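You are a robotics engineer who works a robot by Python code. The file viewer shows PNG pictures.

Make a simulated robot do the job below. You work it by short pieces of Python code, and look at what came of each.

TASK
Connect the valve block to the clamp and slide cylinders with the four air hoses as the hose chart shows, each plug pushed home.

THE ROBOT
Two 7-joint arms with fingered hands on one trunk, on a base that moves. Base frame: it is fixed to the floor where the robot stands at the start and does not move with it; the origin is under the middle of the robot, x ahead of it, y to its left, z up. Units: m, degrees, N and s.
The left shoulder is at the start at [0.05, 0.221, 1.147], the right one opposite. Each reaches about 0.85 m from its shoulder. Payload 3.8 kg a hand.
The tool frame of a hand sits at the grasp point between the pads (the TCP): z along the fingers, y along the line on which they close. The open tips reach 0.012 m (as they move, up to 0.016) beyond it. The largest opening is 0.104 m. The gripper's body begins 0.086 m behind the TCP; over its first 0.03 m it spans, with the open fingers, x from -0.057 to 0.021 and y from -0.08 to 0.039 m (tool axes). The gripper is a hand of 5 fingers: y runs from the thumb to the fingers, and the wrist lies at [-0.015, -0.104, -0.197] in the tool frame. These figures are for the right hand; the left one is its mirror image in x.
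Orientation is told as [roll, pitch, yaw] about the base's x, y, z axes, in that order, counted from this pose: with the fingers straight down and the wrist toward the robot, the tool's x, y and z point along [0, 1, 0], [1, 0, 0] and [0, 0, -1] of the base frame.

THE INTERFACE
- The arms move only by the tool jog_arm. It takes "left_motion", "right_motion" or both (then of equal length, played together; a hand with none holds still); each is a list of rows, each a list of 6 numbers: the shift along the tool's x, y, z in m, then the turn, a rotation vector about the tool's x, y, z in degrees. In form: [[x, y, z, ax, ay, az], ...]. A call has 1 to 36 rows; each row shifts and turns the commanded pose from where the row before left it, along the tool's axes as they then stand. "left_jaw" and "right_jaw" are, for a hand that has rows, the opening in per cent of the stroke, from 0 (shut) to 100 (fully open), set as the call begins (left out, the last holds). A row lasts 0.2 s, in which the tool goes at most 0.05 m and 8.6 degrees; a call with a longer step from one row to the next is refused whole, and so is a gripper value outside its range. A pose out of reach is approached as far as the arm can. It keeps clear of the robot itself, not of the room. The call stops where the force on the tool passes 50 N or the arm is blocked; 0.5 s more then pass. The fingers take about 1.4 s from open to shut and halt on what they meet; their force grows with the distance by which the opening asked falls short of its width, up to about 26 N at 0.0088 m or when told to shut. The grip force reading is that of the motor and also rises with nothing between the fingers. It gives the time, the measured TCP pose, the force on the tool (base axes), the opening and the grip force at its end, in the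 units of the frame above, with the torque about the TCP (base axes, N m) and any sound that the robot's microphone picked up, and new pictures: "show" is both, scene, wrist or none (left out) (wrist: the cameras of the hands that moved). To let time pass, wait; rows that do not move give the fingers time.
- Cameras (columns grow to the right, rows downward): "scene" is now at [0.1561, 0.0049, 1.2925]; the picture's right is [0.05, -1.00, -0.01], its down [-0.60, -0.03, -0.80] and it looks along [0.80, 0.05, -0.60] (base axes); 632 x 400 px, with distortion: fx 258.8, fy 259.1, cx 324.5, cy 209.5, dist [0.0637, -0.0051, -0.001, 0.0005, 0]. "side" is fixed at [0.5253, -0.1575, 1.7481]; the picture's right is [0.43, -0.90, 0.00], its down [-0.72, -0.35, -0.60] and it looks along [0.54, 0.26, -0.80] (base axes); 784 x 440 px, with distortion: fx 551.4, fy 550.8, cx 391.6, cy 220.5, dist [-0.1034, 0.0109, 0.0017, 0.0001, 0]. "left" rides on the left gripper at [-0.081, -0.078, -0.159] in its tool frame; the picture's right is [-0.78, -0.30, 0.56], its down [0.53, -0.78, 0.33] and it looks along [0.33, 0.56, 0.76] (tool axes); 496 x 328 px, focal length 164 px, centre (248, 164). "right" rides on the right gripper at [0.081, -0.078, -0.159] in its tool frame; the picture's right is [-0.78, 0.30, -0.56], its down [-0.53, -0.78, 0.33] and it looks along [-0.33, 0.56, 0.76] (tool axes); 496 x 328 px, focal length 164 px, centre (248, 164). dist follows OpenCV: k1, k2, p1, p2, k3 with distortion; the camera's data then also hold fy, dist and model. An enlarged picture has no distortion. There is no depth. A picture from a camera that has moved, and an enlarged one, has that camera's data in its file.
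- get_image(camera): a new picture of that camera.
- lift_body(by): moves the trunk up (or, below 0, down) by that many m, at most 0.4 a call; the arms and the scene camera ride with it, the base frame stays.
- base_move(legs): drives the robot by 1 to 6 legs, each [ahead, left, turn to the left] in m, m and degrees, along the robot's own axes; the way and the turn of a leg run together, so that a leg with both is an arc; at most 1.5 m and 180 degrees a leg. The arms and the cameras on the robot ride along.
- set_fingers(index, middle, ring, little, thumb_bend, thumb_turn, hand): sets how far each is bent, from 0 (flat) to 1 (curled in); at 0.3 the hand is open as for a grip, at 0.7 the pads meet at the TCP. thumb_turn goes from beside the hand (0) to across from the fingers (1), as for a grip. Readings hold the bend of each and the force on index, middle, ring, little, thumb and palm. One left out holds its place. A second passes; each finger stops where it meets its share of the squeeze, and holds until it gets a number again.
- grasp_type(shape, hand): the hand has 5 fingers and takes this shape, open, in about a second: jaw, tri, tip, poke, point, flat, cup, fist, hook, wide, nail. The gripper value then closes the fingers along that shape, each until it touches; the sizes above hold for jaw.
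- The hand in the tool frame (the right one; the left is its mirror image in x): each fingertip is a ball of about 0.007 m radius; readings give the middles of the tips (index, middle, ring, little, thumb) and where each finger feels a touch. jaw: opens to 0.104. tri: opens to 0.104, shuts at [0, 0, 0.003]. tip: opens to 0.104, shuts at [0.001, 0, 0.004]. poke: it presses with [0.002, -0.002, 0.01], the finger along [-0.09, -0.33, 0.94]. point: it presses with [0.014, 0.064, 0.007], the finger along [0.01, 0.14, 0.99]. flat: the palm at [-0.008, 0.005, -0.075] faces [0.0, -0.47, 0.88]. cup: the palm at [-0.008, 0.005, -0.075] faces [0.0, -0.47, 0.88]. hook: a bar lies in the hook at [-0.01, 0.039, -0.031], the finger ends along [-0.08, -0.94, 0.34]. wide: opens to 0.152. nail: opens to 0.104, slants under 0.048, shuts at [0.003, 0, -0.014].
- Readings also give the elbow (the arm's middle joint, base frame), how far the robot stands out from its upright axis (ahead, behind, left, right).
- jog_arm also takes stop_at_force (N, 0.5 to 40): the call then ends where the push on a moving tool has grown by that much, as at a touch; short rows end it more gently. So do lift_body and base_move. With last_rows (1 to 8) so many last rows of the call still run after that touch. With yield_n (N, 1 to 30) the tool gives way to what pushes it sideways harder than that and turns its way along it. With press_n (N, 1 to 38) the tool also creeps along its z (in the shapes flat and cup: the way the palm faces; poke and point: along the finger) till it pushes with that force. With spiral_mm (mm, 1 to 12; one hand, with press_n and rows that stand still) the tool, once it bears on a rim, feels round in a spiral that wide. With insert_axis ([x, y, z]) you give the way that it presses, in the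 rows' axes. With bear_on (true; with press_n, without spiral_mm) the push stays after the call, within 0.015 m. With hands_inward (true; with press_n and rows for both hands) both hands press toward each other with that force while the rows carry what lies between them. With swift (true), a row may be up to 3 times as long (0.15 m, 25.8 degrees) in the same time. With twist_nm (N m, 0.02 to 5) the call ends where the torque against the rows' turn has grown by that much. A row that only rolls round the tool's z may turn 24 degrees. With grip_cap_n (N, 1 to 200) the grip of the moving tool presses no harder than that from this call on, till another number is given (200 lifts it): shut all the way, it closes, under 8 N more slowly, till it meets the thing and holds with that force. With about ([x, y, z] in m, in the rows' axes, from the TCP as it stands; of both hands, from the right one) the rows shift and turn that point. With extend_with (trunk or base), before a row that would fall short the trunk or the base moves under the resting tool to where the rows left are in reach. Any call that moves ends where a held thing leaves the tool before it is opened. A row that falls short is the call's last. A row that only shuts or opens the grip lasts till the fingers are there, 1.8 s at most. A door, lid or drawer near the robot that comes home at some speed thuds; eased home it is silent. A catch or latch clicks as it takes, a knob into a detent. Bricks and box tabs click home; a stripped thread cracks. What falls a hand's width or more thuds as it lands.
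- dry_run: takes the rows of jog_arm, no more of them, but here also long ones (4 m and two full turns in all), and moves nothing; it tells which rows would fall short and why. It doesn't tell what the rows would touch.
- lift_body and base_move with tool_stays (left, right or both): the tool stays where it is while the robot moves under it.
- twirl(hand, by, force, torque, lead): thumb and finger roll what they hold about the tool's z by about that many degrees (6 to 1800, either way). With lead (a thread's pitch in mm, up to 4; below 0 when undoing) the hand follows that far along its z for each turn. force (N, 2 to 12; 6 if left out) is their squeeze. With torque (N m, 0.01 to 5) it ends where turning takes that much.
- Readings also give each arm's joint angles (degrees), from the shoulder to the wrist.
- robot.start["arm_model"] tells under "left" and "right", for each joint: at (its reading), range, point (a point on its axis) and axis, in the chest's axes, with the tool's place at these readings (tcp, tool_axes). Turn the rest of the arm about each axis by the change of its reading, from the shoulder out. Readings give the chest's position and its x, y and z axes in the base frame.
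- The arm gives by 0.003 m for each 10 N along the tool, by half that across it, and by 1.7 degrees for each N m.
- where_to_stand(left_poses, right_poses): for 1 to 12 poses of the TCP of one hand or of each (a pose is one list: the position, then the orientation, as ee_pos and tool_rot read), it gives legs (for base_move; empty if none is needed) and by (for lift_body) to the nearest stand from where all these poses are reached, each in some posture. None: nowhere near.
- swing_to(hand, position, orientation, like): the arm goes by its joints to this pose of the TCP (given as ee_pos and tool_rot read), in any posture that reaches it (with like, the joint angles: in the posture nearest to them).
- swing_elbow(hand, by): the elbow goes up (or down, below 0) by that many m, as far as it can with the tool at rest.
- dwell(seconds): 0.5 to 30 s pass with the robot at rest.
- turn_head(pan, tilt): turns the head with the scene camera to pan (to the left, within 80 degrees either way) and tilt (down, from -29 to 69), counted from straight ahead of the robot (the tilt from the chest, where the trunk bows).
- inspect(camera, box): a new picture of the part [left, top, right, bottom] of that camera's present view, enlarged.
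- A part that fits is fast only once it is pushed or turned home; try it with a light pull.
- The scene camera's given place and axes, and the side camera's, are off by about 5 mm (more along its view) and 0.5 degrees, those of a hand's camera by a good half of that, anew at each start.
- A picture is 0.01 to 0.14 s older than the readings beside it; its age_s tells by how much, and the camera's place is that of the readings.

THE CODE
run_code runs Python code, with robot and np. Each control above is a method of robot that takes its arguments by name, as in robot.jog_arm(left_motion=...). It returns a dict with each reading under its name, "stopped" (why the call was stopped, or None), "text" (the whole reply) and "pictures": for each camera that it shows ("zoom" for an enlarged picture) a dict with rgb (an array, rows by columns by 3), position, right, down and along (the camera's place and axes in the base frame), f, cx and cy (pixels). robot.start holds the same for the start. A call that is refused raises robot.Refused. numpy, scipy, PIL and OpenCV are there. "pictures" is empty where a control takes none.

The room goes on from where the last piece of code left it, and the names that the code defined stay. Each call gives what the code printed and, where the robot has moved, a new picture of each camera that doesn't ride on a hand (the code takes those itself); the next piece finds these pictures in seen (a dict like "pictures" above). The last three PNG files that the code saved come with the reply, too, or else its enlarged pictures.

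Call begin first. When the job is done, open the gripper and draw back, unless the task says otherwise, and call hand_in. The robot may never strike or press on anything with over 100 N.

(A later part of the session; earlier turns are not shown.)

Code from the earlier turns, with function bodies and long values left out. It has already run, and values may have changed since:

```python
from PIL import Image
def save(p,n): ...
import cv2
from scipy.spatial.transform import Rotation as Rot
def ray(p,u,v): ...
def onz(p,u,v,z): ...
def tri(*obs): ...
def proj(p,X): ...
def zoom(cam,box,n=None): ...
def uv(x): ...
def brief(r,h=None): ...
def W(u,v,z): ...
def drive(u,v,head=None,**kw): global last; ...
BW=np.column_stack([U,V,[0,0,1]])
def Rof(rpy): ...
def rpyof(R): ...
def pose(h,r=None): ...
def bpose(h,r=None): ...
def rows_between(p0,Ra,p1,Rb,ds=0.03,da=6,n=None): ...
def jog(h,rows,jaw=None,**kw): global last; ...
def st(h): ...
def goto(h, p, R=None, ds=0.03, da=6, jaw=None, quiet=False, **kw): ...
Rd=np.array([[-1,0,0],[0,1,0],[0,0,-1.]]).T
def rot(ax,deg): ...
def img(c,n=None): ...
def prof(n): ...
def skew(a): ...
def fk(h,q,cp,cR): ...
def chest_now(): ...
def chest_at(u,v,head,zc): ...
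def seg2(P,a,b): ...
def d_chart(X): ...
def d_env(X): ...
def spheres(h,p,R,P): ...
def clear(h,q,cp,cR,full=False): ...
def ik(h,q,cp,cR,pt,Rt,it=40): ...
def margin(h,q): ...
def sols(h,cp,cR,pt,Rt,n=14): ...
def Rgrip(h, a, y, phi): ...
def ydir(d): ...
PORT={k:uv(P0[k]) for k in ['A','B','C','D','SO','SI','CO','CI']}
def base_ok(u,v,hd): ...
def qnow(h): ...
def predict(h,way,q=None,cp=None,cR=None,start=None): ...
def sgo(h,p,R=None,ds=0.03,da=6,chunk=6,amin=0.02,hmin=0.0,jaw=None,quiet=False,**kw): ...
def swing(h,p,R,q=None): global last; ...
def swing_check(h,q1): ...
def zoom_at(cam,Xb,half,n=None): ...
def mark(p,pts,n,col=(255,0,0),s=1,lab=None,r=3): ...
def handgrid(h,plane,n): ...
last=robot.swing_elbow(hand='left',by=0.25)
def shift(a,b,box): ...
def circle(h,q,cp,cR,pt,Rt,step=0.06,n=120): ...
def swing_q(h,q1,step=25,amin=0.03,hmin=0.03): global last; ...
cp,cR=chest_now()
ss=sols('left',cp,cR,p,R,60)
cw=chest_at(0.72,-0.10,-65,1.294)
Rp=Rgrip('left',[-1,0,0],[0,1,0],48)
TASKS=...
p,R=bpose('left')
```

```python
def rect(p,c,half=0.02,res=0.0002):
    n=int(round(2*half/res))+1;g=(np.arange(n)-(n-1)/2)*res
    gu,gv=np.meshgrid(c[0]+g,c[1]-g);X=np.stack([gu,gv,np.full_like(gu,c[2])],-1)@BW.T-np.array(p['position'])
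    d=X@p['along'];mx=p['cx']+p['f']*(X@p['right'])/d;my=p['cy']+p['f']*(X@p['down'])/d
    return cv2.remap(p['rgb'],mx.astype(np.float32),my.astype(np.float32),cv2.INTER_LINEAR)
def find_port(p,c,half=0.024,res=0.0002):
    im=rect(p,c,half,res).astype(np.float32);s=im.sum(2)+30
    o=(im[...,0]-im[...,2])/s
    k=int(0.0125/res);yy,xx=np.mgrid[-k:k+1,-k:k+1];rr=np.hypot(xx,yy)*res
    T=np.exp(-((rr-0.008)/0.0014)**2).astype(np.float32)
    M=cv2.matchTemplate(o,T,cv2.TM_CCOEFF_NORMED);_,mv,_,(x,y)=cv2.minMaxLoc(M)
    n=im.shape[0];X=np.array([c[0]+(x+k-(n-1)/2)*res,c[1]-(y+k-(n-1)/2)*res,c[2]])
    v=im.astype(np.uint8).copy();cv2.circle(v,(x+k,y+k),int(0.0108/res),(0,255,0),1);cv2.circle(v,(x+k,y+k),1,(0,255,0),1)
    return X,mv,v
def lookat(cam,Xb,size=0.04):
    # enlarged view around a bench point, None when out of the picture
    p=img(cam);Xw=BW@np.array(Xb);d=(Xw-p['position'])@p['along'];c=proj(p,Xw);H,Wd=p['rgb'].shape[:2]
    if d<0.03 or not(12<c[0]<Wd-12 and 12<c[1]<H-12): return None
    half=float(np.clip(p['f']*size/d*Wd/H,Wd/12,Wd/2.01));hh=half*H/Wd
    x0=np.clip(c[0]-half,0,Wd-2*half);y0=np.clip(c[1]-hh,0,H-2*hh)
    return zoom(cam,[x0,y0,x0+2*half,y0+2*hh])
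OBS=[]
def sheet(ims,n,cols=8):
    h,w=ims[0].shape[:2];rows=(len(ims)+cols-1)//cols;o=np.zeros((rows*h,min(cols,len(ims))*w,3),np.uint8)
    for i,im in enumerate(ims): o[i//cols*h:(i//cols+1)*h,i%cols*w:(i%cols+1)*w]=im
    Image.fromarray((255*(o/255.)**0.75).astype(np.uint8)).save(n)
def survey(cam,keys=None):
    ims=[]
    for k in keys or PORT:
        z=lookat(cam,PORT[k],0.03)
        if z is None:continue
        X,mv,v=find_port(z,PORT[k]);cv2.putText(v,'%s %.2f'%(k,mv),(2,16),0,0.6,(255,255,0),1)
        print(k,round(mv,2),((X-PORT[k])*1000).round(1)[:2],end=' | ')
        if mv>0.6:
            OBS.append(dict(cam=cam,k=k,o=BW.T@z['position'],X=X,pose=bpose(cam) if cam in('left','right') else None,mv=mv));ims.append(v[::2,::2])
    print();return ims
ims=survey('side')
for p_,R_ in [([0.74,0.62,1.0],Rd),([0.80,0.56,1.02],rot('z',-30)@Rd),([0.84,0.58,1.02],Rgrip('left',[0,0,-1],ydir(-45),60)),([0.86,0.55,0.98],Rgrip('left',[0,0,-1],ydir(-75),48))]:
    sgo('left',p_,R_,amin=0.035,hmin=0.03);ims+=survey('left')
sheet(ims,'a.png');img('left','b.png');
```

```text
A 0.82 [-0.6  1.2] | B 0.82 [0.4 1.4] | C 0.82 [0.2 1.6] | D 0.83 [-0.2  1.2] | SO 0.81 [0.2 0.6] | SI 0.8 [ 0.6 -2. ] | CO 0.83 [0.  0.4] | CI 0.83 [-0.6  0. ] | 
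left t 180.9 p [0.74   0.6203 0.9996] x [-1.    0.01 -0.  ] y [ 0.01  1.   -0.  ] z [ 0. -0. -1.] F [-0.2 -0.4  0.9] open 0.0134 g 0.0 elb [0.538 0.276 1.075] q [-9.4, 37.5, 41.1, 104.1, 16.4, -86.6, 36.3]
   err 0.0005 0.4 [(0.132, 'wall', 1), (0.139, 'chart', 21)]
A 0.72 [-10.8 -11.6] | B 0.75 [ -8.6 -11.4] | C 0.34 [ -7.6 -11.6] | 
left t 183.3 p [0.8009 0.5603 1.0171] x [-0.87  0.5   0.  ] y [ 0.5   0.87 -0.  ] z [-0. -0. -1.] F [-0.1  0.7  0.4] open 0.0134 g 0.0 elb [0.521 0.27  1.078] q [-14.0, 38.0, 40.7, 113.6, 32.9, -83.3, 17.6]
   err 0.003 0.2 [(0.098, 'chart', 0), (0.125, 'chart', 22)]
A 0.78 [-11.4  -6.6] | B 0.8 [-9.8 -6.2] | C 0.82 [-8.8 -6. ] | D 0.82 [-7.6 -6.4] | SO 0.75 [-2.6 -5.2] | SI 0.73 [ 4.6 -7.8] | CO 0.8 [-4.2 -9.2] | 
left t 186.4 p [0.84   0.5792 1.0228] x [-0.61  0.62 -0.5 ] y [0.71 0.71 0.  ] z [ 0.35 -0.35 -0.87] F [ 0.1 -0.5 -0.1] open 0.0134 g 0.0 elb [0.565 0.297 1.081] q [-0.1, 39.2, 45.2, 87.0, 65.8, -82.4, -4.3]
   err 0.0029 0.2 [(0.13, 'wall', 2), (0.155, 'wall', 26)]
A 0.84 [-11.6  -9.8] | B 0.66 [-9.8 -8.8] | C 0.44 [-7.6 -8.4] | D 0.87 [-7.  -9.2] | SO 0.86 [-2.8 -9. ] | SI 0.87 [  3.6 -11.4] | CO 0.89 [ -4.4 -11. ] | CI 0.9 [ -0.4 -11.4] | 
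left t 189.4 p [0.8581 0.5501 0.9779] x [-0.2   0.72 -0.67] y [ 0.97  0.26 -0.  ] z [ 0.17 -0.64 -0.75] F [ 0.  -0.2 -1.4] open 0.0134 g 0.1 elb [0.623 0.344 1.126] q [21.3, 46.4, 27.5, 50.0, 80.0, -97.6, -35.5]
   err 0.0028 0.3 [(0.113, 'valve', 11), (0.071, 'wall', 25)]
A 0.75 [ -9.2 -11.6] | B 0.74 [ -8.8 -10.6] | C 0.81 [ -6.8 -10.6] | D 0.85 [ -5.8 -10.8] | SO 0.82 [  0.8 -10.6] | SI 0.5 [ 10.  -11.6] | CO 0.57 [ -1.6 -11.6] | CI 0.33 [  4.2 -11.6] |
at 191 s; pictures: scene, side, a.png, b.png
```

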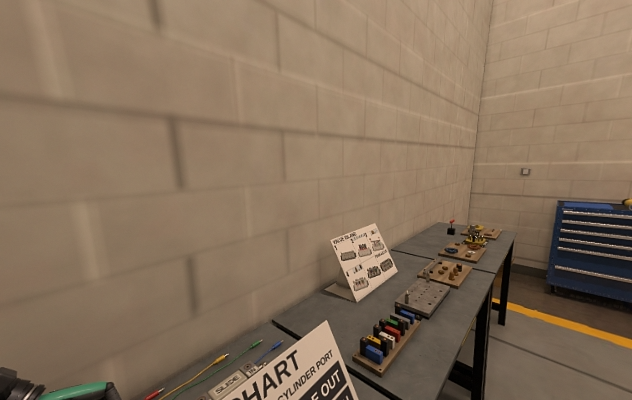

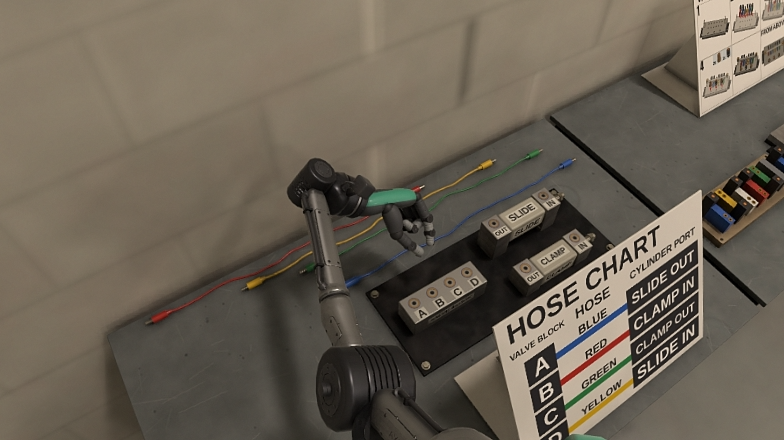

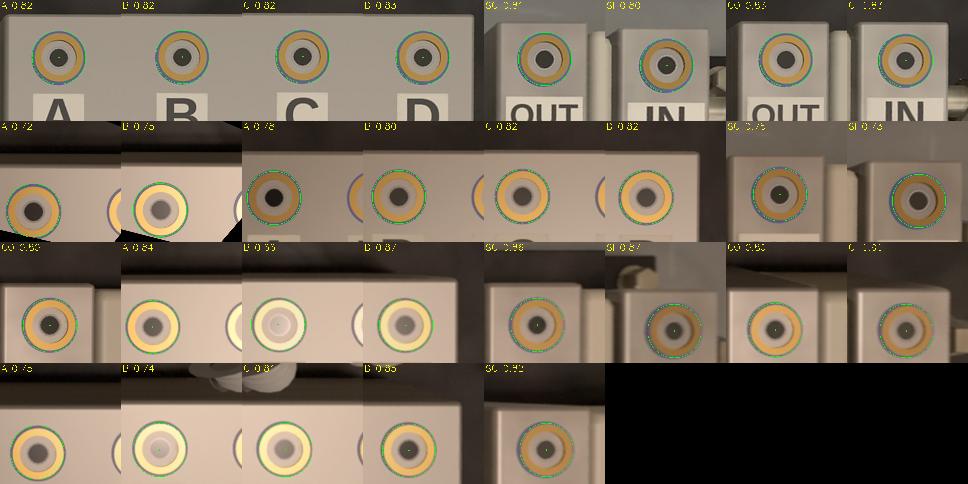

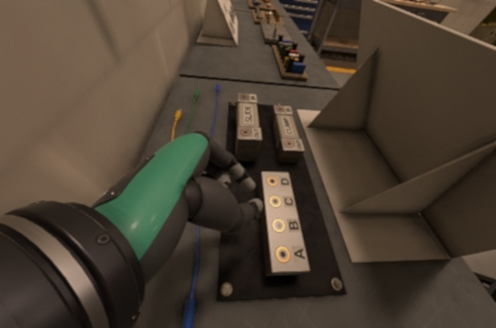

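```python
from scipy.optimize import least_squares
OBS=[o for o in OBS if np.abs(o['X']-PORT[o['k']])[:2].max()<0.0113]
KEYS=list(PORT);CAL={'left':np.zeros(6),'side':np.zeros(6),'right':np.zeros(6)}
def corr_ray(cam,o,d,ps,c):
    Rc=Rot.from_rotvec(c[3:]).as_matrix()
    if ps is None: return o+c[:3],Rc@d
    R=ps[1];return o+R@c[:3],R@Rc@R.T@d
def BA():
    global PORT
    views=sorted({tuple(np.round(o['o'],4)) for o in OBS if o['cam']!='side'});vi={v:i for i,v in enumerate(views)}
    def f(x):
        P=x[:24].reshape(8,3);c={'left':x[24:30],'side':x[30:36],'right':x[36:42]};vv=x[42:].reshape(-1,6);res=[]
        for o in OBS:
            d=o['X']-o['o'];d/=np.linalg.norm(d);cc=c[o['cam']]
            if o['cam']!='side':cc=cc+vv[vi[tuple(np.round(o['o'],4))]]
            oo,dd=corr_ray(o['cam'],o['o'],d,o['pose'],cc)
            Pk=P[KEYS.index(o['k'])];e=np.cross(dd,Pk-oo);res.append(e/0.0003)
        for k in('left','right'):res+=[c[k][:3]/0.003,c[k][3:]/np.radians(0.3)]
        res+=[c['side'][:3]/0.006,c['side'][3:]/np.radians(0.5),(vv[:,:3]/0.0004).ravel(),(vv[:,3:]/np.radians(0.08)).ravel()]
        res.append(np.array([P[0,2]-P[1,2],P[1,2]-P[2,2],P[2,2]-P[3,2],P[4,2]-P[5,2],P[6,2]-P[7,2]])/0.0001)
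        return np.concatenate(res)
    x0=np.r_[np.array([PORT[k] for k in KEYS]).ravel(),CAL['left'],CAL['side'],CAL['right'],np.zeros(6*len(views))]
    s=least_squares(f,x0,loss='soft_l1',x_scale=0.001);x=s.x
    sd=np.sqrt(np.diag(np.linalg.inv(s.jac.T@s.jac)))
    PORT={k:x[3*i:3*i+3].copy() for i,k in enumerate(KEYS)};CAL.update(left=x[24:30],side=x[30:36],right=x[36:42])
    print('rms',np.sqrt(np.mean(s.fun[:3*len(OBS)]**2)*1.5)*0.3,'mm',len(OBS))
    for i,k in enumerate(KEYS):print(k,PORT[k],(sd[3*i:3*i+3]*1000).round(1))
    for k in CAL:print(k,(CAL[k][:3]*1000).round(1),np.degrees(CAL[k][3:]).round(2))
    print('left sd',(sd[24:27]*1000).round(1),np.degrees(sd[27:30]).round(2),'view sd',np.abs(x[42:].reshape(-1,6)).max(0))
BA()
ims=survey('left')
for p_,R_ in [([0.92,0.57,0.97],Rgrip('left',[0,0,-1],ydir(-50),45)),([0.84,0.53,0.95],Rgrip('left',[0,0,-1],ydir(-40),40)),([0.80,0.52,0.95],rot('z',-60)@Rd),([0.80,0.52,0.96],rot('z',-100)@Rd),([0.78,0.56,1.0],rot('z',-50)@Rd),([0.80,0.61,0.95],Rd),([0.72,0.6,0.93],rot('v',-20)@rot('z',-10)@Rd)]:
    pr=predict('left',[(p_,R_)])
    if pr['arm'][0]<0.03 or pr['hand'][0]<0.03 or not pr['ok']: print('skip',pr);continue
    sgo('left',p_,R_,amin=0.03,hmin=0.025,quiet=True);ims+=survey('left')
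sheet(ims,'a.png');BA()
```

```text
rms 0.06072959737795445 mm 22
A [0.8074 0.4993 0.9024] [1.6 1.4 2.2]
B [0.8455 0.4991 0.9024] [1.5 1.4 2.2]
C [0.8838 0.499  0.9024] [1.5 1.5 2.2]
D [0.9218 0.4989 0.9024] [1.6 1.5 2.2]
SO [1.0182 0.5457 0.9265] [2.1 1.7 2.1]
SI [1.1424 0.5449 0.9265] [2.9 2.1 2.1]
CO [1.0181 0.4484 0.8998] [2.  1.9 2.3]
CI [1.1424 0.4479 0.8998] [2.8 2.2 2.3]
left [1.4 1.3 4.1] [0.1  0.   0.04]
side [-2.8 -2.2 -1. ] [-0.07  0.25  0.06]
right [ 0.  0. -0.] [ 0. -0. -0.]
left sd [1.3 1.8 1.8] [0.24 0.2  0.21] view sd [0.0001 0.0001 0.     0.0003 0.0005 0.0002]
A 0.89 [-0.6  0. ] | B 0.78 [0. 0.] | C 0.87 [0.4 0.2] | D 0.94 [1.  0.4] | SO 0.91 [3.  1.2] | SI 0.9 [6. 2.] | CO 0.95 [ 3.2 -0.4] | CI 0.94 [ 5.6 -0.2] | 
B 0.86 [-0.6 -0.4] | C 0.68 [ 0.  -0.6] | D 0.75 [ 1.2 -0.4] | SO 0.89 [3.4 1. ] | SI 0.89 [7.2 2. ] | CO 0.92 [ 3.4 -1. ] | CI 0.93 [ 6.6 -0.4] | 
A 0.49 [1.8 0.4] | B 0.81 [2.6 0. ] | C 0.91 [3.6 0.2] | D 0.91 [4.8 0.4] | SO 0.86 [9. 2.] | SI 0.32 [11.6  3. ] | CO 0.9 [ 8.  -0.8] | CI 0.86 [11.6 -0.4] | 
A 0.79 [2.6 1.2] | B 0.83 [3.6 1.4] | C 0.84 [4.6 1.4] | D 0.84 [5.8 1.6] | SO 0.8 [10.4  3.8] | SI 0.27 [-5.8  9.8] | CO 0.83 [9.4 0.2] | CI 0.15 [  5.8 -11.6] | 
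A 0.88 [ 1.8 -0.8] | B 0.89 [ 2.8 -0.6] | C 0.9 [ 3.6 -0.8] | D 0.89 [ 4.8 -0.8] | SO 0.84 [8.8 0.8] | SI 0.23 [-7.6  7.6] | CO 0.9 [ 8.4 -2. ] | CI 0.55 [11.6 -2.2] | 
A 0.87 [ 1.8 -1.4] | B 0.9 [ 2.6 -1.4] | C 0.9 [ 3.  -1.4] | D 0.89 [ 4.  -1.4] | SO 0.83 [ 6.6 -0.4] | SI 0.81 [10.  0.] | CO 0.86 [ 6.  -2.6] | 
A 0.74 [ 1.  -1.4] | B 0.77 [ 2.  -1.2] | C 0.84 [ 2.6 -1.2] | D 0.36 [ 3.2 -1.2] | 
A 0.59 [ 3.8 -1.8] | B 0.85 [ 4.4 -1.8] | C 0.83 [ 5.2 -1.8] | D 0.52 [ 6.  -1.4] | 
rms 0.10952170820896942 mm 67
A [0.8082 0.4998 0.9046] [0.4 0.3 0.5]
B [0.8458 0.4998 0.9046] [0.4 0.3 0.5]
C [0.8837 0.4998 0.9046] [0.4 0.3 0.5]
D [0.9214 0.4999 0.9046] [0.5 0.4 0.5]
SO [1.0166 0.5468 0.9287] [0.8 0.4 0.6]
SI [1.1402 0.547  0.9287] [1.3 0.6 0.6]
CO [1.0168 0.4503 0.903 ] [0.8 0.5 0.7]
CI [1.1401 0.4505 0.903 ] [1.3 0.7 0.7]
left [2.8 1.9 3.9] [ 0.13 -0.18 -0.24]
side [-0.3  0.4 -7.2] [-0.08  0.08  0.35]
right [-0.  0. -0.] [-0.  0.  0.]
left sd [0.6 0.6 0.5] [0.11 0.12 0.09] view sd [0.0007 0.0005 0.0003 0.0026 0.002  0.0022]
at 218 s; pictures: scene, side, a.png
```

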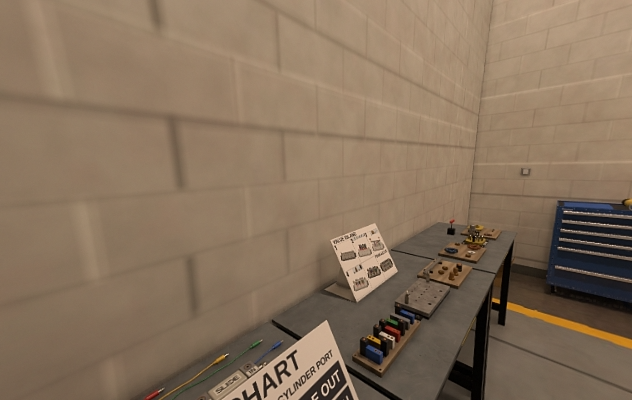

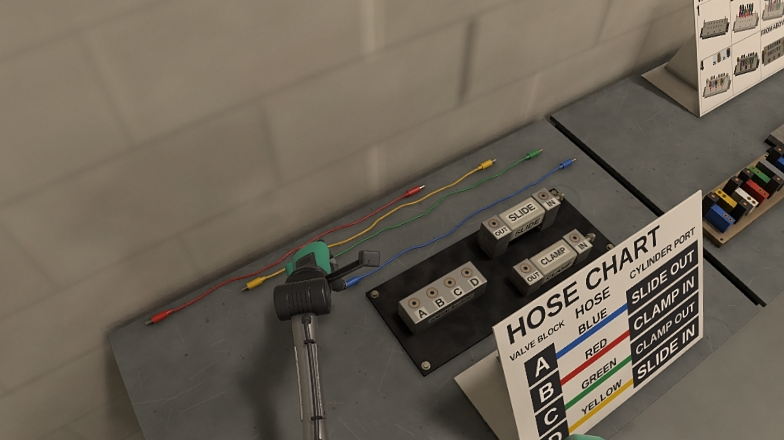

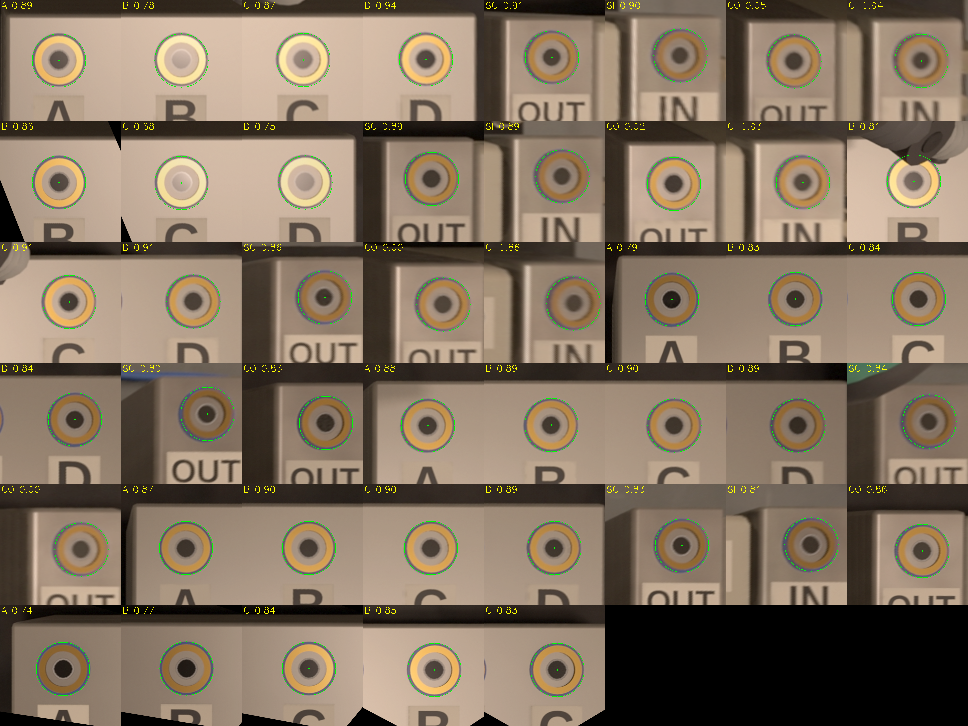

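```python
def fix(p,cam):
    c=CAL[cam];Rc=Rot.from_rotvec(c[3:]).as_matrix();q=dict(p)
    if cam=='side': M=BW@Rc@BW.T;dt=BW@c[:3]
    else: R=pose(cam)[1];M=R@Rc@R.T;dt=R@c[:3];q['tool']=bpose(cam)
    q['position']=np.array(p['position'])+dt
    for k in('right','down','along'):q[k]=M@np.array(p[k])
    return q
def look(cam,Xb,size=0.04):
    z=lookat(cam,Xb,size);return None if z is None else fix(z,cam)
def full(cam): return fix(img(cam),cam)
def bz(p,u,v,z): return uv(onz(p,u,v,z))
BOX=[((0.786,0.46,0.83),(0.943,0.515,0.905)),((0.998,0.508,0.83),(1.185,0.564,0.929)),((0.998,0.411,0.83),(1.185,0.468,0.904)),((0.755,0.39,0.83),(1.21,0.588,0.858)),((0.31,0.135,0.7),(2.5,0.79,0.845)),((1.42,0.2,0.83),(2.0,0.45,0.935)),((1.64,0.45,0.83),(2.2,0.75,1.165))]
def d_chart(X):
    a,b,c=np.array([0.178,0.845]),np.array([0.332,1.124]),np.array([0.37,0.845]);P=X[:,1:]
    d=np.minimum(seg2(P,a,b),seg2(P,b,c))
    ins=(P[:,1]<1.124)&(P[:,0]>0.178+(P[:,1]-0.845)*0.55)&(P[:,0]<0.37-(P[:,1]-0.845)*0.136)
    d=np.where(ins,0,d);du=np.maximum(0,np.maximum(0.797-X[:,0],X[:,0]-1.235))
    return np.hypot(d,du)
WALL=0.78
sgo('left',[0.62,0.55,0.92],Rd)
sgo('left',[0.62,0.55,0.872],Rd)
r=goto('left',[0.62,0.55,0.842],Rd,ds=0.002,stop_at_force=2)
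print(r['left_fingertips'],r['left_finger forces'])
p,R=bpose('left');print([ (p+R@np.array(r['left_fingertips'][i]))[2]-0.007 for i in(0,4)])
goto('left',[0.62,0.55,0.93],Rd)
```

```text
left t 220.9 p [0.6189 0.5498 0.9202] x [-1.  0.  0.] y [ 0.  1. -0.] z [-0. -0. -1.] F [ 0.5 -0.8  0.5] open 0.0134 g 0.0 elb [0.465 0.151 1.062] q [-32.7, 18.0, 55.2, 115.4, 21.1, -71.2, 29.1]
   err 0.0011 0.2 [(0.1, 'table', 10), (0.146, 'table', 17)]
left t 222.5 p [0.6206 0.5501 0.8728] x [-1.   -0.01 -0.  ] y [-0.01  1.   -0.  ] z [ 0. -0. -1.] F [ 0.3  0.3 -0.3] open 0.0134 g 0.1 elb [0.478 0.142 1.053] q [-30.9, 15.8, 51.3, 109.6, 17.1, -64.4, 29.4]
   err 0.001 0.3 [(0.053, 'table', 10), (0.137, 'table', 17)]
STOPPED: stopped in row 8 (left hand): the force on the tool changed by as much as was asked; the commanded pose now lies on the row's line, as far along as the tool got
left t 224.6 p [0.6211 0.5513 0.8622] x [-1.   -0.01  0.  ] y [-0.01  1.   -0.  ] z [ 0. -0. -1.] F [0.8 0.5 0.7] open 0.0146 g 0.0 elb [0.48  0.142 1.05 ] q [-30.4, 15.5, 50.6, 108.0, 16.4, -62.8, 29.3]
[[-0.0003, 0.0136, 0.0042], [0.0086, -0.0039, -0.047], [0.0251, -0.007, -0.0563], [0.0371, -0.0083, -0.0623], [-0.0008, -0.0138, 0.002]] [0.3, 0.1, 0.0, 0.0, 0.2, 0.1]
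[np.float64(0.8509762699311879), np.float64(0.8532240885776228)]
left t 225.8 p [0.6207 0.5487 0.93  ] x [-1.  0.  0.] y [0. 1. 0.] z [ 0.  0. -1.] F [ 0.1 -0.4  0.6] open 0.0108 g 0.1 elb [0.467 0.151 1.06 ] q [-32.2, 17.9, 56.1, 116.8, 21.2, -72.9, 28.6]
at 226 s; pictures: scene, side
```

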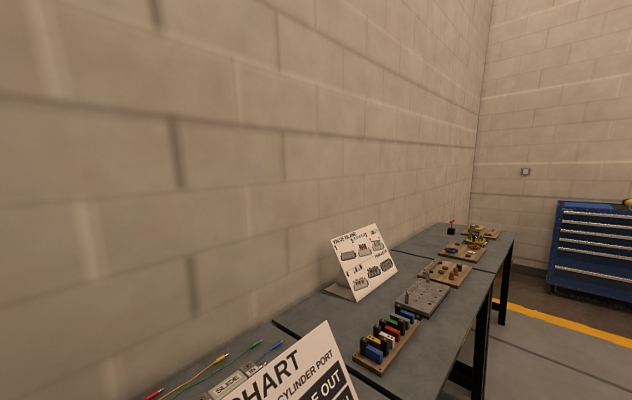

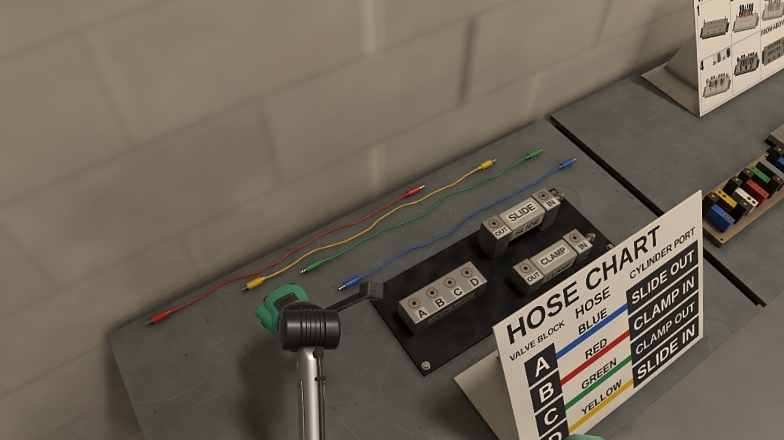

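```python
from scipy.optimize import minimize
PG=dict(r=0.007,L=0.028,pr=0.003,pL=0.014,cL=0.009)
def projb(p,X):
    X=np.atleast_2d(X)@BW.T-np.array(p['position']);d=X@p['along']
    return np.stack([p['cx']+p['f']*(X@p['right'])/d,p['cy']+p['f']*(X@p['down'])/d],-1)
def ring(c,a,r,n=24):
    e1=np.cross(a,[0.3,0.5,0.81]);e1/=np.linalg.norm(e1);e2=np.cross(a,e1);t=np.linspace(0,2*np.pi,n,endpoint=False)[:,None]
    return c+r*(np.cos(t)*e1+np.sin(t)*e2)
def plug_parts(c,a,g=None):
    g=g or PG;f=c+a*g['L']/2;b=c-a*g['L']/2
    return [np.vstack([ring(f,a,g['r']),ring(b,a,g['r'])]),np.vstack([ring(b,a,0.0045),ring(b-a*g['cL'],a,0.003)]),np.vstack([ring(f,a,g['pr']),ring(f+a*g['pL'],a,g['pr'])])]
def hull(p,X): return cv2.convexHull(projb(p,X).astype(np.float32))[:,0]
def colmask(im,col):
    hsv=cv2.cvtColor(cv2.GaussianBlur(im,(0,0),1),cv2.COLOR_RGB2HSV).astype(float);H=hsv[...,0]*2;Sa=hsv[...,1]/255;Vv=hsv[...,2]
    h0,dh,s0={'b':(220,35,0.22),'g':(130,50,0.25),'y':(40,12,0.58),'r':(3,14,0.52)}[col]
    d=np.abs((H-h0+180)%360-180)
    return ((d<dh)&(Sa>s0)&(Vv>25)).astype(np.float32)
def soft_in(poly,xy):
    e=np.roll(poly,-1,0)-poly;n=np.stack([e[:,1],-e[:,0]],1);n/=np.linalg.norm(n,axis=1)[:,None]+1e-9
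    if ((poly.mean(0)-poly[0])@n[0])>0:n=-n
    return (xy@n.T-(poly*n).sum(1)).max(1)
def fit_plug(views,col,c0,a0,z=None,flat=True,dims=False,wocc=1.0):
    data=[]
    for p in views:
        m=colmask(p['rgb'],col);q=projb(p,c0)[0];d=(BW@c0-p['position'])@p['along'];R_=p['f']*0.028/d;stp=max(1,int(R_/45))
        ys,xs=np.mgrid[0:m.shape[0]:stp,0:m.shape[1]:stp];k=np.hypot(xs-q[0],ys-q[1])<R_
        data.append((p,np.stack([xs[k],ys[k]],1).astype(float)+0.5,m[ys[k],xs[k]],p['f']/d))
    a0=np.array(a0,float)/np.linalg.norm(a0);e1=np.cross([0,0,1],a0) if abs(a0[2])<0.9 else np.cross([1,0,0],a0);e1/=np.linalg.norm(e1);e2=np.cross(a0,e1)
    def un(x):
        c=c0+x[:3]*1e-3
        if z is not None:c[2]=z
        a=a0+e1*x[3]*0.05+(0 if flat else e2*x[4]*0.05);a/=np.linalg.norm(a)
        g=dict(PG)
        if dims:g['r']+=x[5]*1e-3;g['L']+=x[6]*1e-3
        return c,a,g
    def f(x,w):
        c,a,g=un(x);res=[]
        for p,xy,m,sc in data:
            pp=plug_parts(c,a,g);d=np.minimum(soft_in(hull(p,pp[0]),xy),soft_in(hull(p,pp[1]),xy))/sc
            e=1/(1+np.exp(np.clip(d/w,-30,30)))-m
            res.append(np.where(e>0,e*wocc,e)*(30/np.sqrt(len(m))))
        return np.concatenate(res+[x*1e-3])
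    x=np.zeros(7)
    for w in(0.0015,0.0003): x=least_squares(f,x,args=(w,),diff_step=None,x_scale=1.0,max_nfev=25,jac=lambda x,w:np.stack([(f(x+np.eye(7)[i]*0.05,w)-f(x-np.eye(7)[i]*0.05,w))/0.1 for i in range(7)],1)).x
    return un(x)
def draw_plug(p,c,a,g=None,extra=()):
    im=(255*(p['rgb']/255.)**0.7).astype(np.uint8).copy()
    for X in plug_parts(c,a,g): cv2.polylines(im,[np.round((hull(p,X)-0.5)*16).astype(np.int32)],True,(255,0,255),1,cv2.LINE_AA,4)
    for X in extra:
        q=projb(p,X)[0]-0.5;cv2.drawMarker(im,(int(round(q[0])),int(round(q[1]))),(0,255,255),cv2.MARKER_CROSS,8,1)
    return im
def side_by(ims,n,h=440):
    Image.fromarray(np.hstack([cv2.resize(i,(int(i.shape[1]*h/i.shape[0]),h),interpolation=cv2.INTER_CUBIC) for i in ims])).save(n)
c0=np.array([0.748,0.624,0.855])
sgo('left',[0.70,0.61,0.93],Rd);v1=look('left',c0,0.035)
sgo('left',[0.62,0.62,0.95],rot('z',-30)@Rd);v2=look('left',c0,0.035);v3=look('side',c0,0.035)
c,a,g=fit_plug([v1,v2,v3],'b',c0,[-1,0,0],dims=True);print(c,a,g)
side_by([draw_plug(v,c,a,g) for v in(v1,v2,v3)],'a.png',330)
```

```text
left t 229.7 p [0.6995 0.6098 0.9293] x [-1.  0.  0.] y [0. 1. 0.] z [ 0.  0. -1.] F [0.4 0.7 0.2] open 0.0108 g 0.0 elb [0.515 0.232 1.06 ] q [-17.8, 30.2, 44.1, 102.9, 15.4, -75.2, 34.7]
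   err 0.0009 0.3 [(0.11, 'table', 10), (0.141, 'chart', 22)]
left t 231.3 p [0.6194 0.6208 0.9492] x [-0.87  0.5   0.  ] y [ 0.5   0.87 -0.  ] z [-0. -0. -1.] F [ 0.2 -0.7  0. ] open 0.0108 g 0.0 elb [0.461 0.226 1.097] q [-31.4, 34.1, 61.5, 95.3, 51.8, -66.3, -9.6]
   err 0.0012 0.2 [(0.104, 'wall', 2), (0.168, 'wall', 26)]
[0.7508 0.62   0.8558] [-1.     -0.0087  0.    ] {'r': np.float64(0.0064300243290630514), 'L': np.float64(0.026099807433315903), 'pr': 0.003, 'pL': 0.014, 'cL': 0.009}
at 232 s; pictures: scene, side, a.png
```

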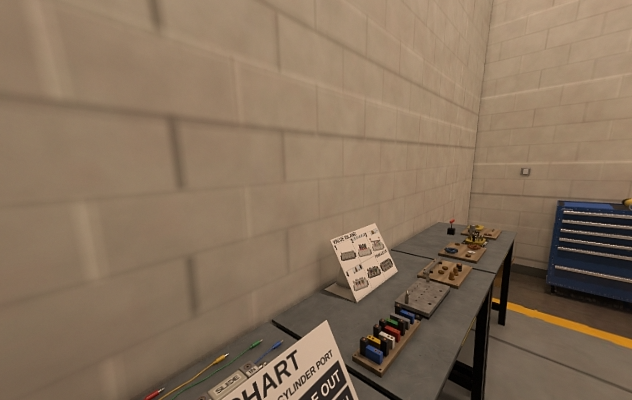

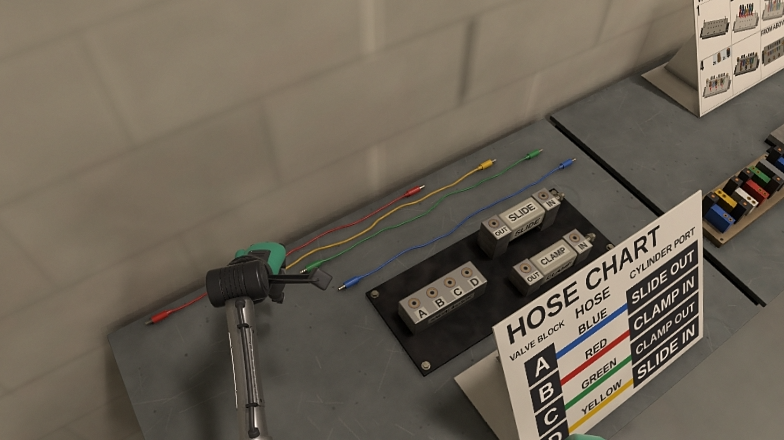

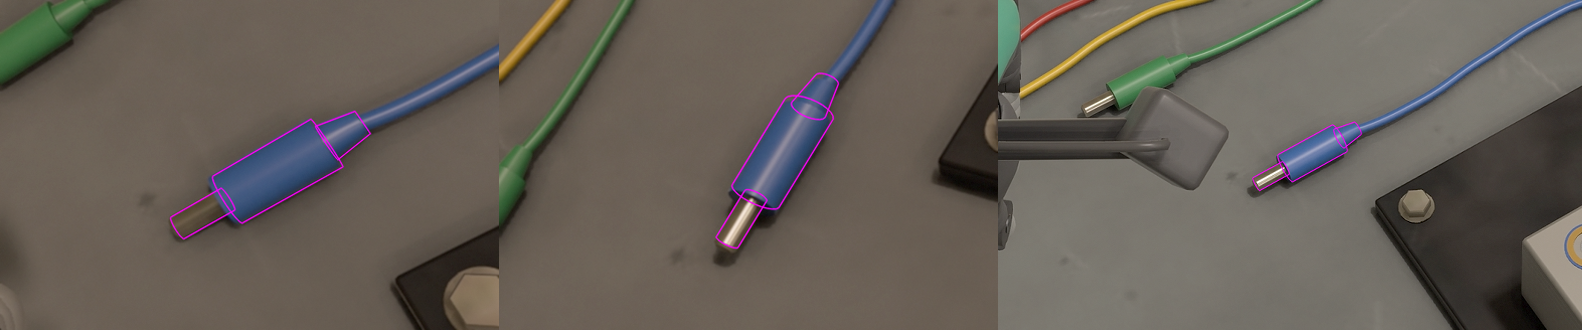

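```python
PG.update(r=0.0065,L=0.026,pL=0.015);ZT=0.8495;ZP=0.856
BOX[4]=((0.31,0.135,0.7),(2.5,0.79,0.8495));BOX[3]=((0.755,0.39,0.83),(1.21,0.588,0.861))
def fine(h,p,R,tol=0.0006,n=3,**kw):
    for i in range(n):
        p0,Ra=bpose(h)
        if np.linalg.norm(p0-p)<tol and np.degrees(Rot.from_matrix(Ra.T@R).magnitude())<0.5:break
        goto(h,p,R,quiet=True,**kw)
def fingers(h):
    print(h,'open',last[h+'_opening'],'grip',last[h+'_grasp_force'],'tips',last[h+'_fingertips'][0],last[h+'_fingertips'][4],'ff',last[h+'_finger forces'],'F',(BW.T@np.array(last[h+'_ft_force'])).round(1))
def yof(a,h='left'): return np.cross([0,0,-1],a)*(1 if h=='left' else -1)
Rg=Rgrip('left',a,yof(a),0);print(Rg)
TIP=np.array([0,-0.0003,0.0036])
pt=np.r_[c[:2],0.858]-Rg@TIP
sgo('left',pt+[0,0,0.04],Rg,jaw=28)
goto('left',pt+[0,0,0.012],Rg,ds=0.01);fine('left',pt+[0,0,0.012],Rg)
goto('left',pt,Rg,ds=0.004);fingers('left')
v1=look('left',c,0.035)
r=jog('left',[[0]*6],0,grip_cap_n=12);fingers('left')
v2=look('left',c,0.035)
goto('left',pt+[0,0,0.015],Rg,ds=0.005);fingers('left')
v3=look('left',c+[0,0,0.015],0.035)
side_by([draw_plug(v1,c,a),draw_plug(v2,c,a),draw_plug(v3,c+[0,0,0.015],a)],'a.png',330)
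```

```text
[[-1.     -0.0087 -0.    ]
 [-0.0087  1.      0.    ]
 [ 0.      0.     -1.    ]]
left t 235.3 p [0.7528 0.6197 0.9023] x [-1.   -0.02  0.  ] y [-0.02  1.    0.  ] z [ 0.  0. -1.] F [ 0.1 -0.3 -0.8] open 0.027 g 0.0 elb [0.546 0.251 1.058] q [-9.7, 32.3, 33.9, 95.1, 9.8, -73.4, 41.1]
   err 0.0022 0.5 [(0.07, 'plate', 11), (0.107, 'chart', 22)]
left t 236.4 p [0.7501 0.6206 0.8733] x [-1.   -0.01  0.  ] y [-0.01  1.   -0.  ] z [ 0. -0. -1.] F [-0.1  0.   0.1] open 0.027 g 0.1 elb [0.548 0.246 1.054] q [-9.8, 31.0, 32.8, 91.5, 8.9, -68.7, 40.9]
left t 238.0 p [0.7501 0.6206 0.8621] x [-1.   -0.01  0.  ] y [-0.01  1.    0.  ] z [ 0.  0. -1.] F [-0.2 -0.   2.6] open 0.0272 g 0.1 elb [0.551 0.246 1.051] q [-9.5, 30.4, 32.1, 90.0, 8.1, -67.0, 41.3]
left open 0.0272 grip 0.1 tips [-0.0009, 0.0203, 0.0046] [0.0, -0.0236, 0.003] ff [1.9, 0.0, 0.0, 0.0, 0.1, 0.0] F [-0.2 -0.   2.6]
left open 0.0061 grip 12.2 tips [-0.0018, 0.0084, 0.0043] [0.0002, -0.0126, 0.0034] ff [14.1, 0.0, 0.1, 0.0, 11.1, 0.0] F [-1.4 -0.4  3.4]
left t 241.1 p [0.7514 0.6199 0.8753] x [-1.   -0.01  0.  ] y [-0.01  1.    0.  ] z [ 0.  0. -1.] F [ 0.8 -0.1 -0.3] open 0.0056 g 12.0 elb [0.546 0.245 1.052] q [-9.6, 30.9, 32.8, 91.8, 8.6, -69.0, 40.9]
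left open 0.0056 grip 12.0 tips [-0.0025, 0.0086, 0.0037] [0.0002, -0.0126, 0.0034] ff [11.2, 0.0, 0.0, 0.1, 10.6, 0.0] F [ 0.8 -0.1 -0.3]
at 241 s; pictures: scene, side, a.png
```

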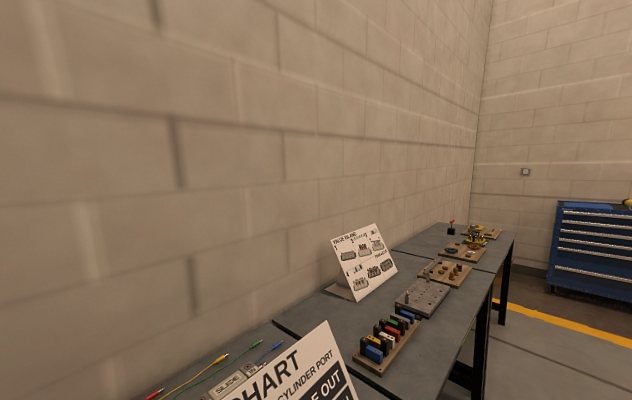

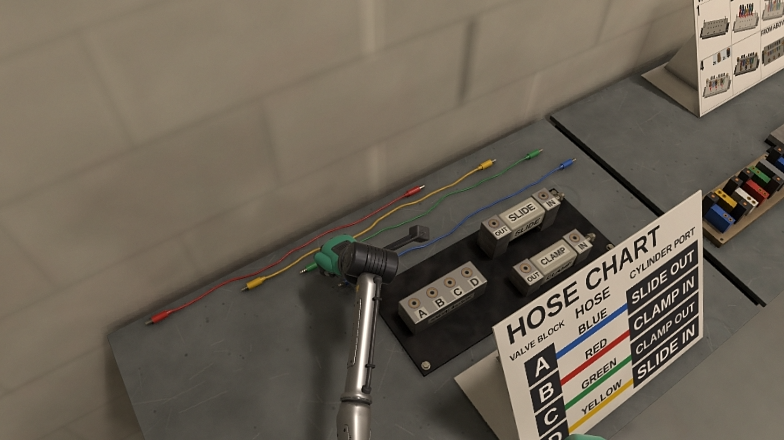

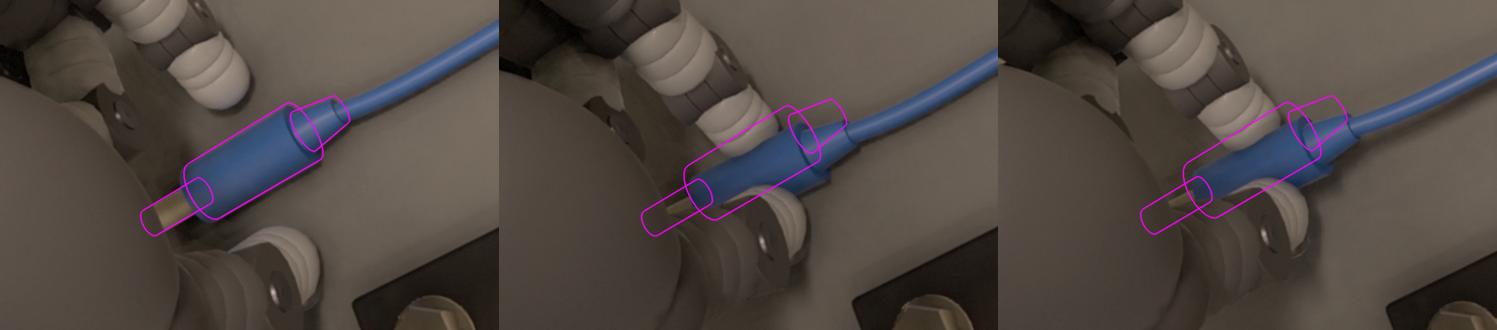

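```python
def inhand(col,cams=('left','side'),n='a.png',guess=None,size=0.035):
    p,R=bpose('left');t=last['left_fingertips'];m=(np.array(t[0])+np.array(t[4]))/2
    c0,a0=(p+R@m,R@[1,0,0]) if guess is None else (p+R@guess[0],R@guess[1])
    vs=[v for v in(look(cm,c0,size) for cm in cams) if v is not None]
    c,a,g=fit_plug(vs,col,c0,a0,flat=False,wocc=0.45)
    side_by([draw_plug(v,c,a,extra=[p+R@np.array(t[0]),p+R@np.array(t[4])]) for v in vs],n,400)
    print('in tool',R.T@(c-p),R.T@a,'mid tips',m)
    return R.T@(c-p),R.T@a
sgo('left',[0.58,0.62,0.885],Rg,ds=0.015);fingers('left')
sgo('left',[0.42,0.62,0.885],Rg,ds=0.015);fingers('left')
ih=inhand('b')
```

```text
left t 246.7 p [0.5799 0.6204 0.8848] x [-1.   -0.02 -0.  ] y [-0.02  1.    0.  ] z [ 0.  0. -1.] F [-0.6 -0.   0.4] open 0.0063 g 11.9 elb [0.465 0.199 1.075] q [-29.8, 27.7, 55.6, 94.5, 26.4, -61.1, 24.7]
   err 0.0005 0.4 [(0.061, 'table', 10), (0.145, 'table', 26)]
left open 0.0063 grip 11.9 tips [-0.0015, 0.009, 0.0038] [0.0005, -0.0128, 0.0032] ff [11.2, 0.0, 0.0, 0.0, 10.8, 0.0] F [-0.6 -0.   0.4]
left t 249.8 p [0.4191 0.6199 0.8839] x [-1.   -0.01 -0.  ] y [-0.01  1.    0.  ] z [ 0.  0. -1.] F [ 0.2  0.6 -1. ] open 0.0058 g 11.9 elb [0.429 0.186 1.103] q [-40.0, 28.2, 70.9, 79.2, 48.0, -52.6, 0.0]
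   err 0.0014 0.3 [(0.06, 'table', 10), (0.144, 'table', 26)]
left open 0.0058 grip 11.9 tips [-0.002, 0.0104, 0.0058] [-0.0009, -0.0114, 0.0017] ff [10.6, 0.0, 0.0, 0.0, 10.4, 0.1] F [ 0.2  0.6 -1. ]
in tool [-0.0102 -0.0078 -0.006 ] [ 0.9944  0.0079 -0.105 ] mid tips [-0.0014 -0.0005  0.0037]
at 250 s; pictures: scene, side, a.png
```

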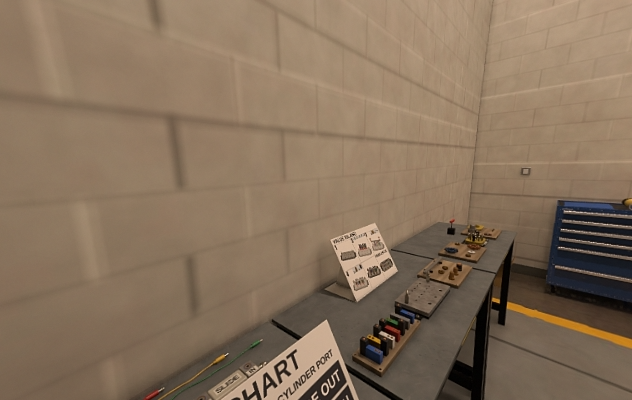

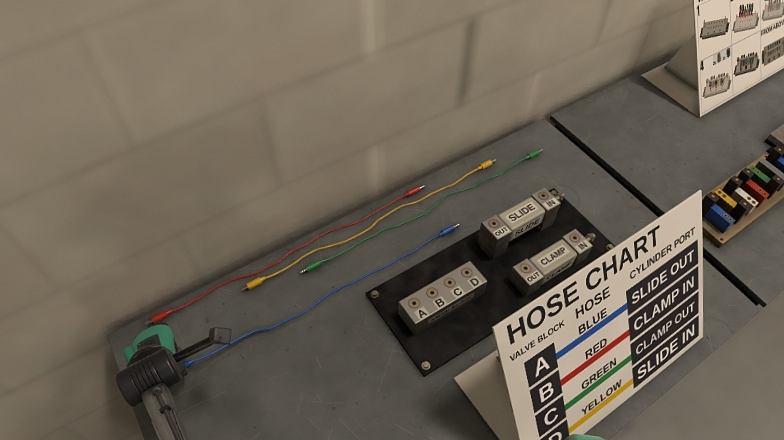

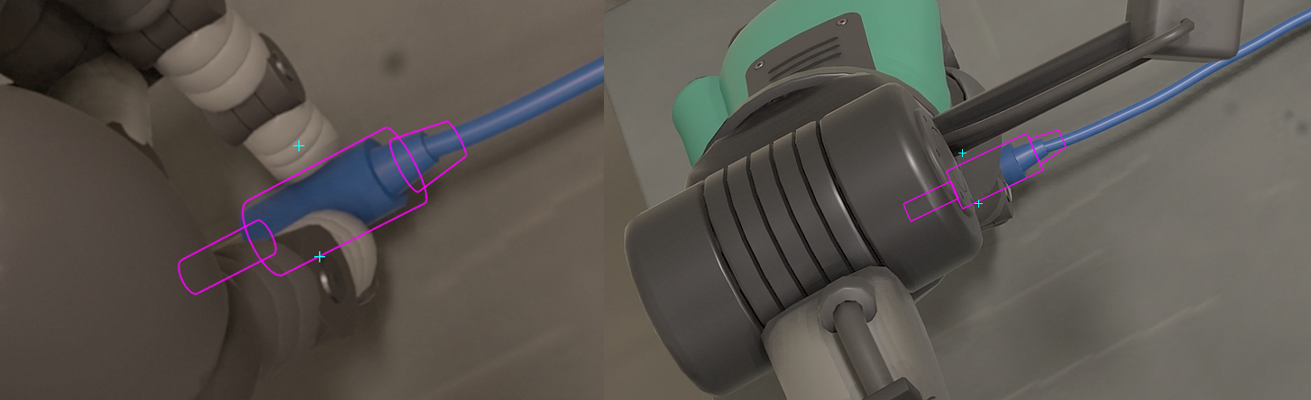

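```python
goto('left',[0.42,0.62,0.864],Rg,ds=0.005);fingers('left')
r=jog('left',[[0]*6]*3,28);fingers('left')
goto('left',[0.42,0.62,0.90],Rg,ds=0.01)
def locate(col,c0,a0,cams=('left',),n='a.png',extra_views=()):
    c0=np.r_[c0[:2],ZP]
    vs=[v for v in(look(cm,c0,0.04) for cm in cams) if v is not None]+list(extra_views)
    c,a,g=fit_plug(vs,col,c0,a0,z=ZP)
    side_by([draw_plug(v,c,a) for v in vs],n,330);print('plug',c,a)
    return c,a
sgo('left',[0.39,0.61,0.91],Rg)
c,a=locate('b',[0.42,0.62],[-1,0,0],('left','side'))
Rp=Rgrip('left',a,yof(a),50);pt=np.r_[(c-0.003*a)[:2],0.8575]-Rp@TIP
print(predict('left',[(pt+[0,0,0.04],Rp),(pt,Rp)]))
```

```text
left t 253.7 p [0.4217 0.6214 0.869 ] x [-1.   -0.01  0.01] y [-0.01  1.    0.  ] z [-0.01  0.   -1.  ] F [ 0.3 -0.1  6.3] open 0.003 g 5.7 elb [0.434 0.193 1.104] q [-39.5, 28.6, 68.6, 77.0, 47.6, -49.7, 0.1]
left open 0.003 grip 5.7 tips [-0.0019, 0.0029, 0.0033] [0.0005, -0.0071, 0.0028] ff [0.0, 0.0, 0.0, 0.0, 0.1, 0.0] F [ 0.3 -0.1  6.3]
left open 0.0305 grip 0.1 tips [0.0006, 0.0208, 0.0036] [-0.0001, -0.0231, 0.0034] ff [0.0, 0.1, 0.1, 0.0, 0.1, 0.0] F [-0.4 -0.7  0.7]
left t 257.5 p [0.4183 0.6187 0.8954] x [-1.   -0.01 -0.  ] y [-0.01  1.   -0.  ] z [ 0. -0. -1.] F [-1.2 -0.5  0.3] open 0.0305 g 0.0 elb [0.424 0.185 1.111] q [-41.9, 28.3, 71.5, 81.0, 48.3, -53.7, 1.8]
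left t 258.3 p [0.3899 0.609  0.9109] x [-1.   -0.01 -0.  ] y [-0.01  1.   -0.  ] z [ 0. -0. -1.] F [-0.8  0.9  0.3] open 0.0305 g 0.0 elb [0.414 0.178 1.117] q [-44.6, 27.6, 75.5, 80.3, 53.0, -54.7, -3.2]
   err 0.0014 0.2 [(0.087, 'table', 10), (0.171, 'table', 26)]
plug [0.4208 0.6155 0.856 ] [-1.      0.0015  0.    ]
{'ok': True, 'hand': (0.019, 'table', 0), 'arm': (0.075, 'table', 26), 'margin': 20.6, 'q': array([-36.,  35.,  40.,  83., -12., -67.,  31.])}
at 259 s; pictures: scene, side, a.png
```

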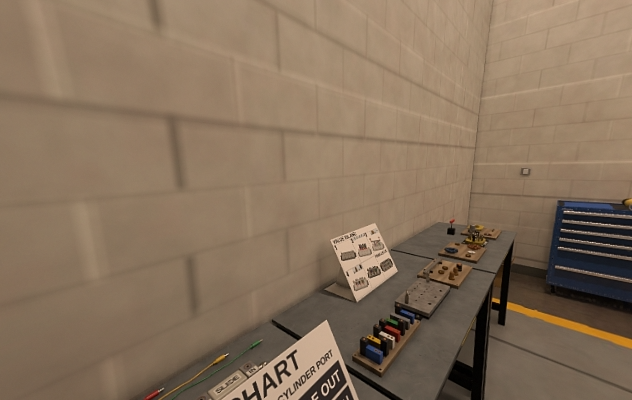

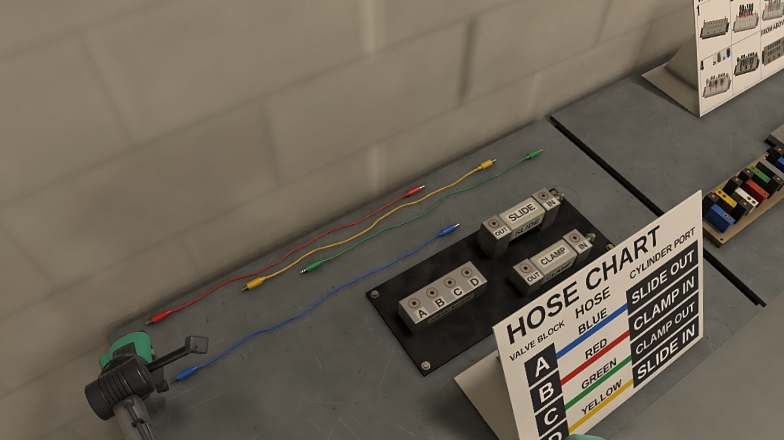

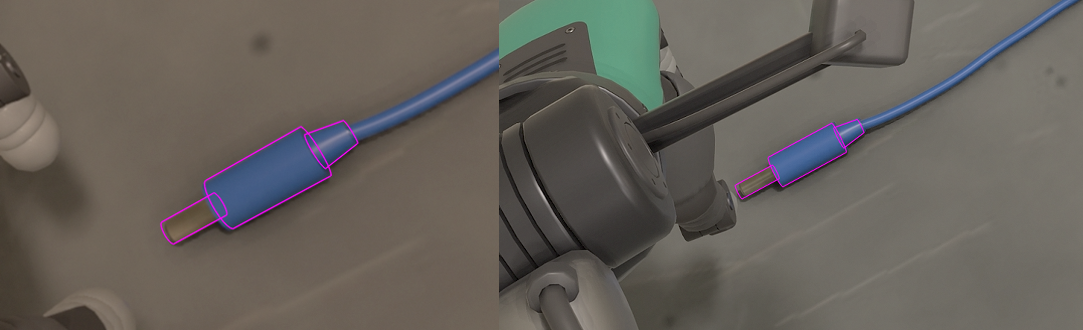

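```python
sgo('left',[0.55,0.55,1.0],Rgrip('left',[0,0,-1],ydir(-60),45))
last=robot.grasp_type(shape='nail',hand='left')
ims=[]
for j in (45,35,28,20,13,8):
    r=jog('left',[[0]*6]*4,j);print(j,r['left_opening'],r['left_fingertips'][0],r['left_fingertips'][4],r['left_fingertips'][1],r['left_bend'],r['left_grasp_force'])
    if j in(28,13):
        p,R=bpose('left');ims+=[look('side',p,0.035)['rgb'],look('left',p,0.035)['rgb']]
side_by(ims[:2],'a.png');side_by(ims[2:],'b.png')
```

```text
left t 264.6 p [0.5499 0.5526 0.9984] x [-0.36  0.61 -0.7 ] y [ 0.87  0.5  -0.  ] z [ 0.35 -0.61 -0.71] F [ 0.3 -0.7  0.2] open 0.0305 g 0.0 elb [0.472 0.315 1.169] q [-29.5, 56.1, 68.4, 40.3, 99.6, -107.8, -48.5]
   err 0.003 0.3 [(0.117, 'wall', 3), (0.096, 'wall', 25)]
45 0.0456 [-0.0014, 0.0304, -0.0136] [-0.0015, -0.0313, -0.0159] [0.0096, -0.0036, -0.0472] [0.61, 0.93, 0.95, 0.96, 0.39, 1.0] 0.1
35 0.0363 [-0.0022, 0.0247, -0.0136] [-0.0018, -0.0262, -0.0151] [0.0096, -0.0036, -0.0472] [0.67, 0.93, 0.95, 0.96, 0.46, 1.0] 0.1
28 0.0292 [-0.0016, 0.0218, -0.0142] [-0.0016, -0.0217, -0.0146] [0.0096, -0.0036, -0.0472] [0.7, 0.93, 0.95, 0.96, 0.5, 1.0] 0.1
20 0.0201 [-0.0029, 0.0174, -0.0124] [-0.004, -0.0178, -0.0148] [0.0096, -0.0036, -0.0472] [0.72, 0.93, 0.95, 0.96, 0.5, 1.0] 0.1
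13 0.0136 [-0.0026, 0.0141, -0.0128] [-0.0031, -0.0148, -0.0152] [0.0096, -0.0036, -0.0472] [0.73, 0.93, 0.95, 0.96, 0.5, 1.0] 0.0
8 0.0083 [-0.0047, 0.0115, -0.0132] [-0.0032, -0.0126, -0.0155] [0.0096, -0.0036, -0.0472] [0.74, 0.93, 0.95, 0.96, 0.5, 1.0] 0.1
at 275 s; pictures: scene, side, a.png, b.png
```

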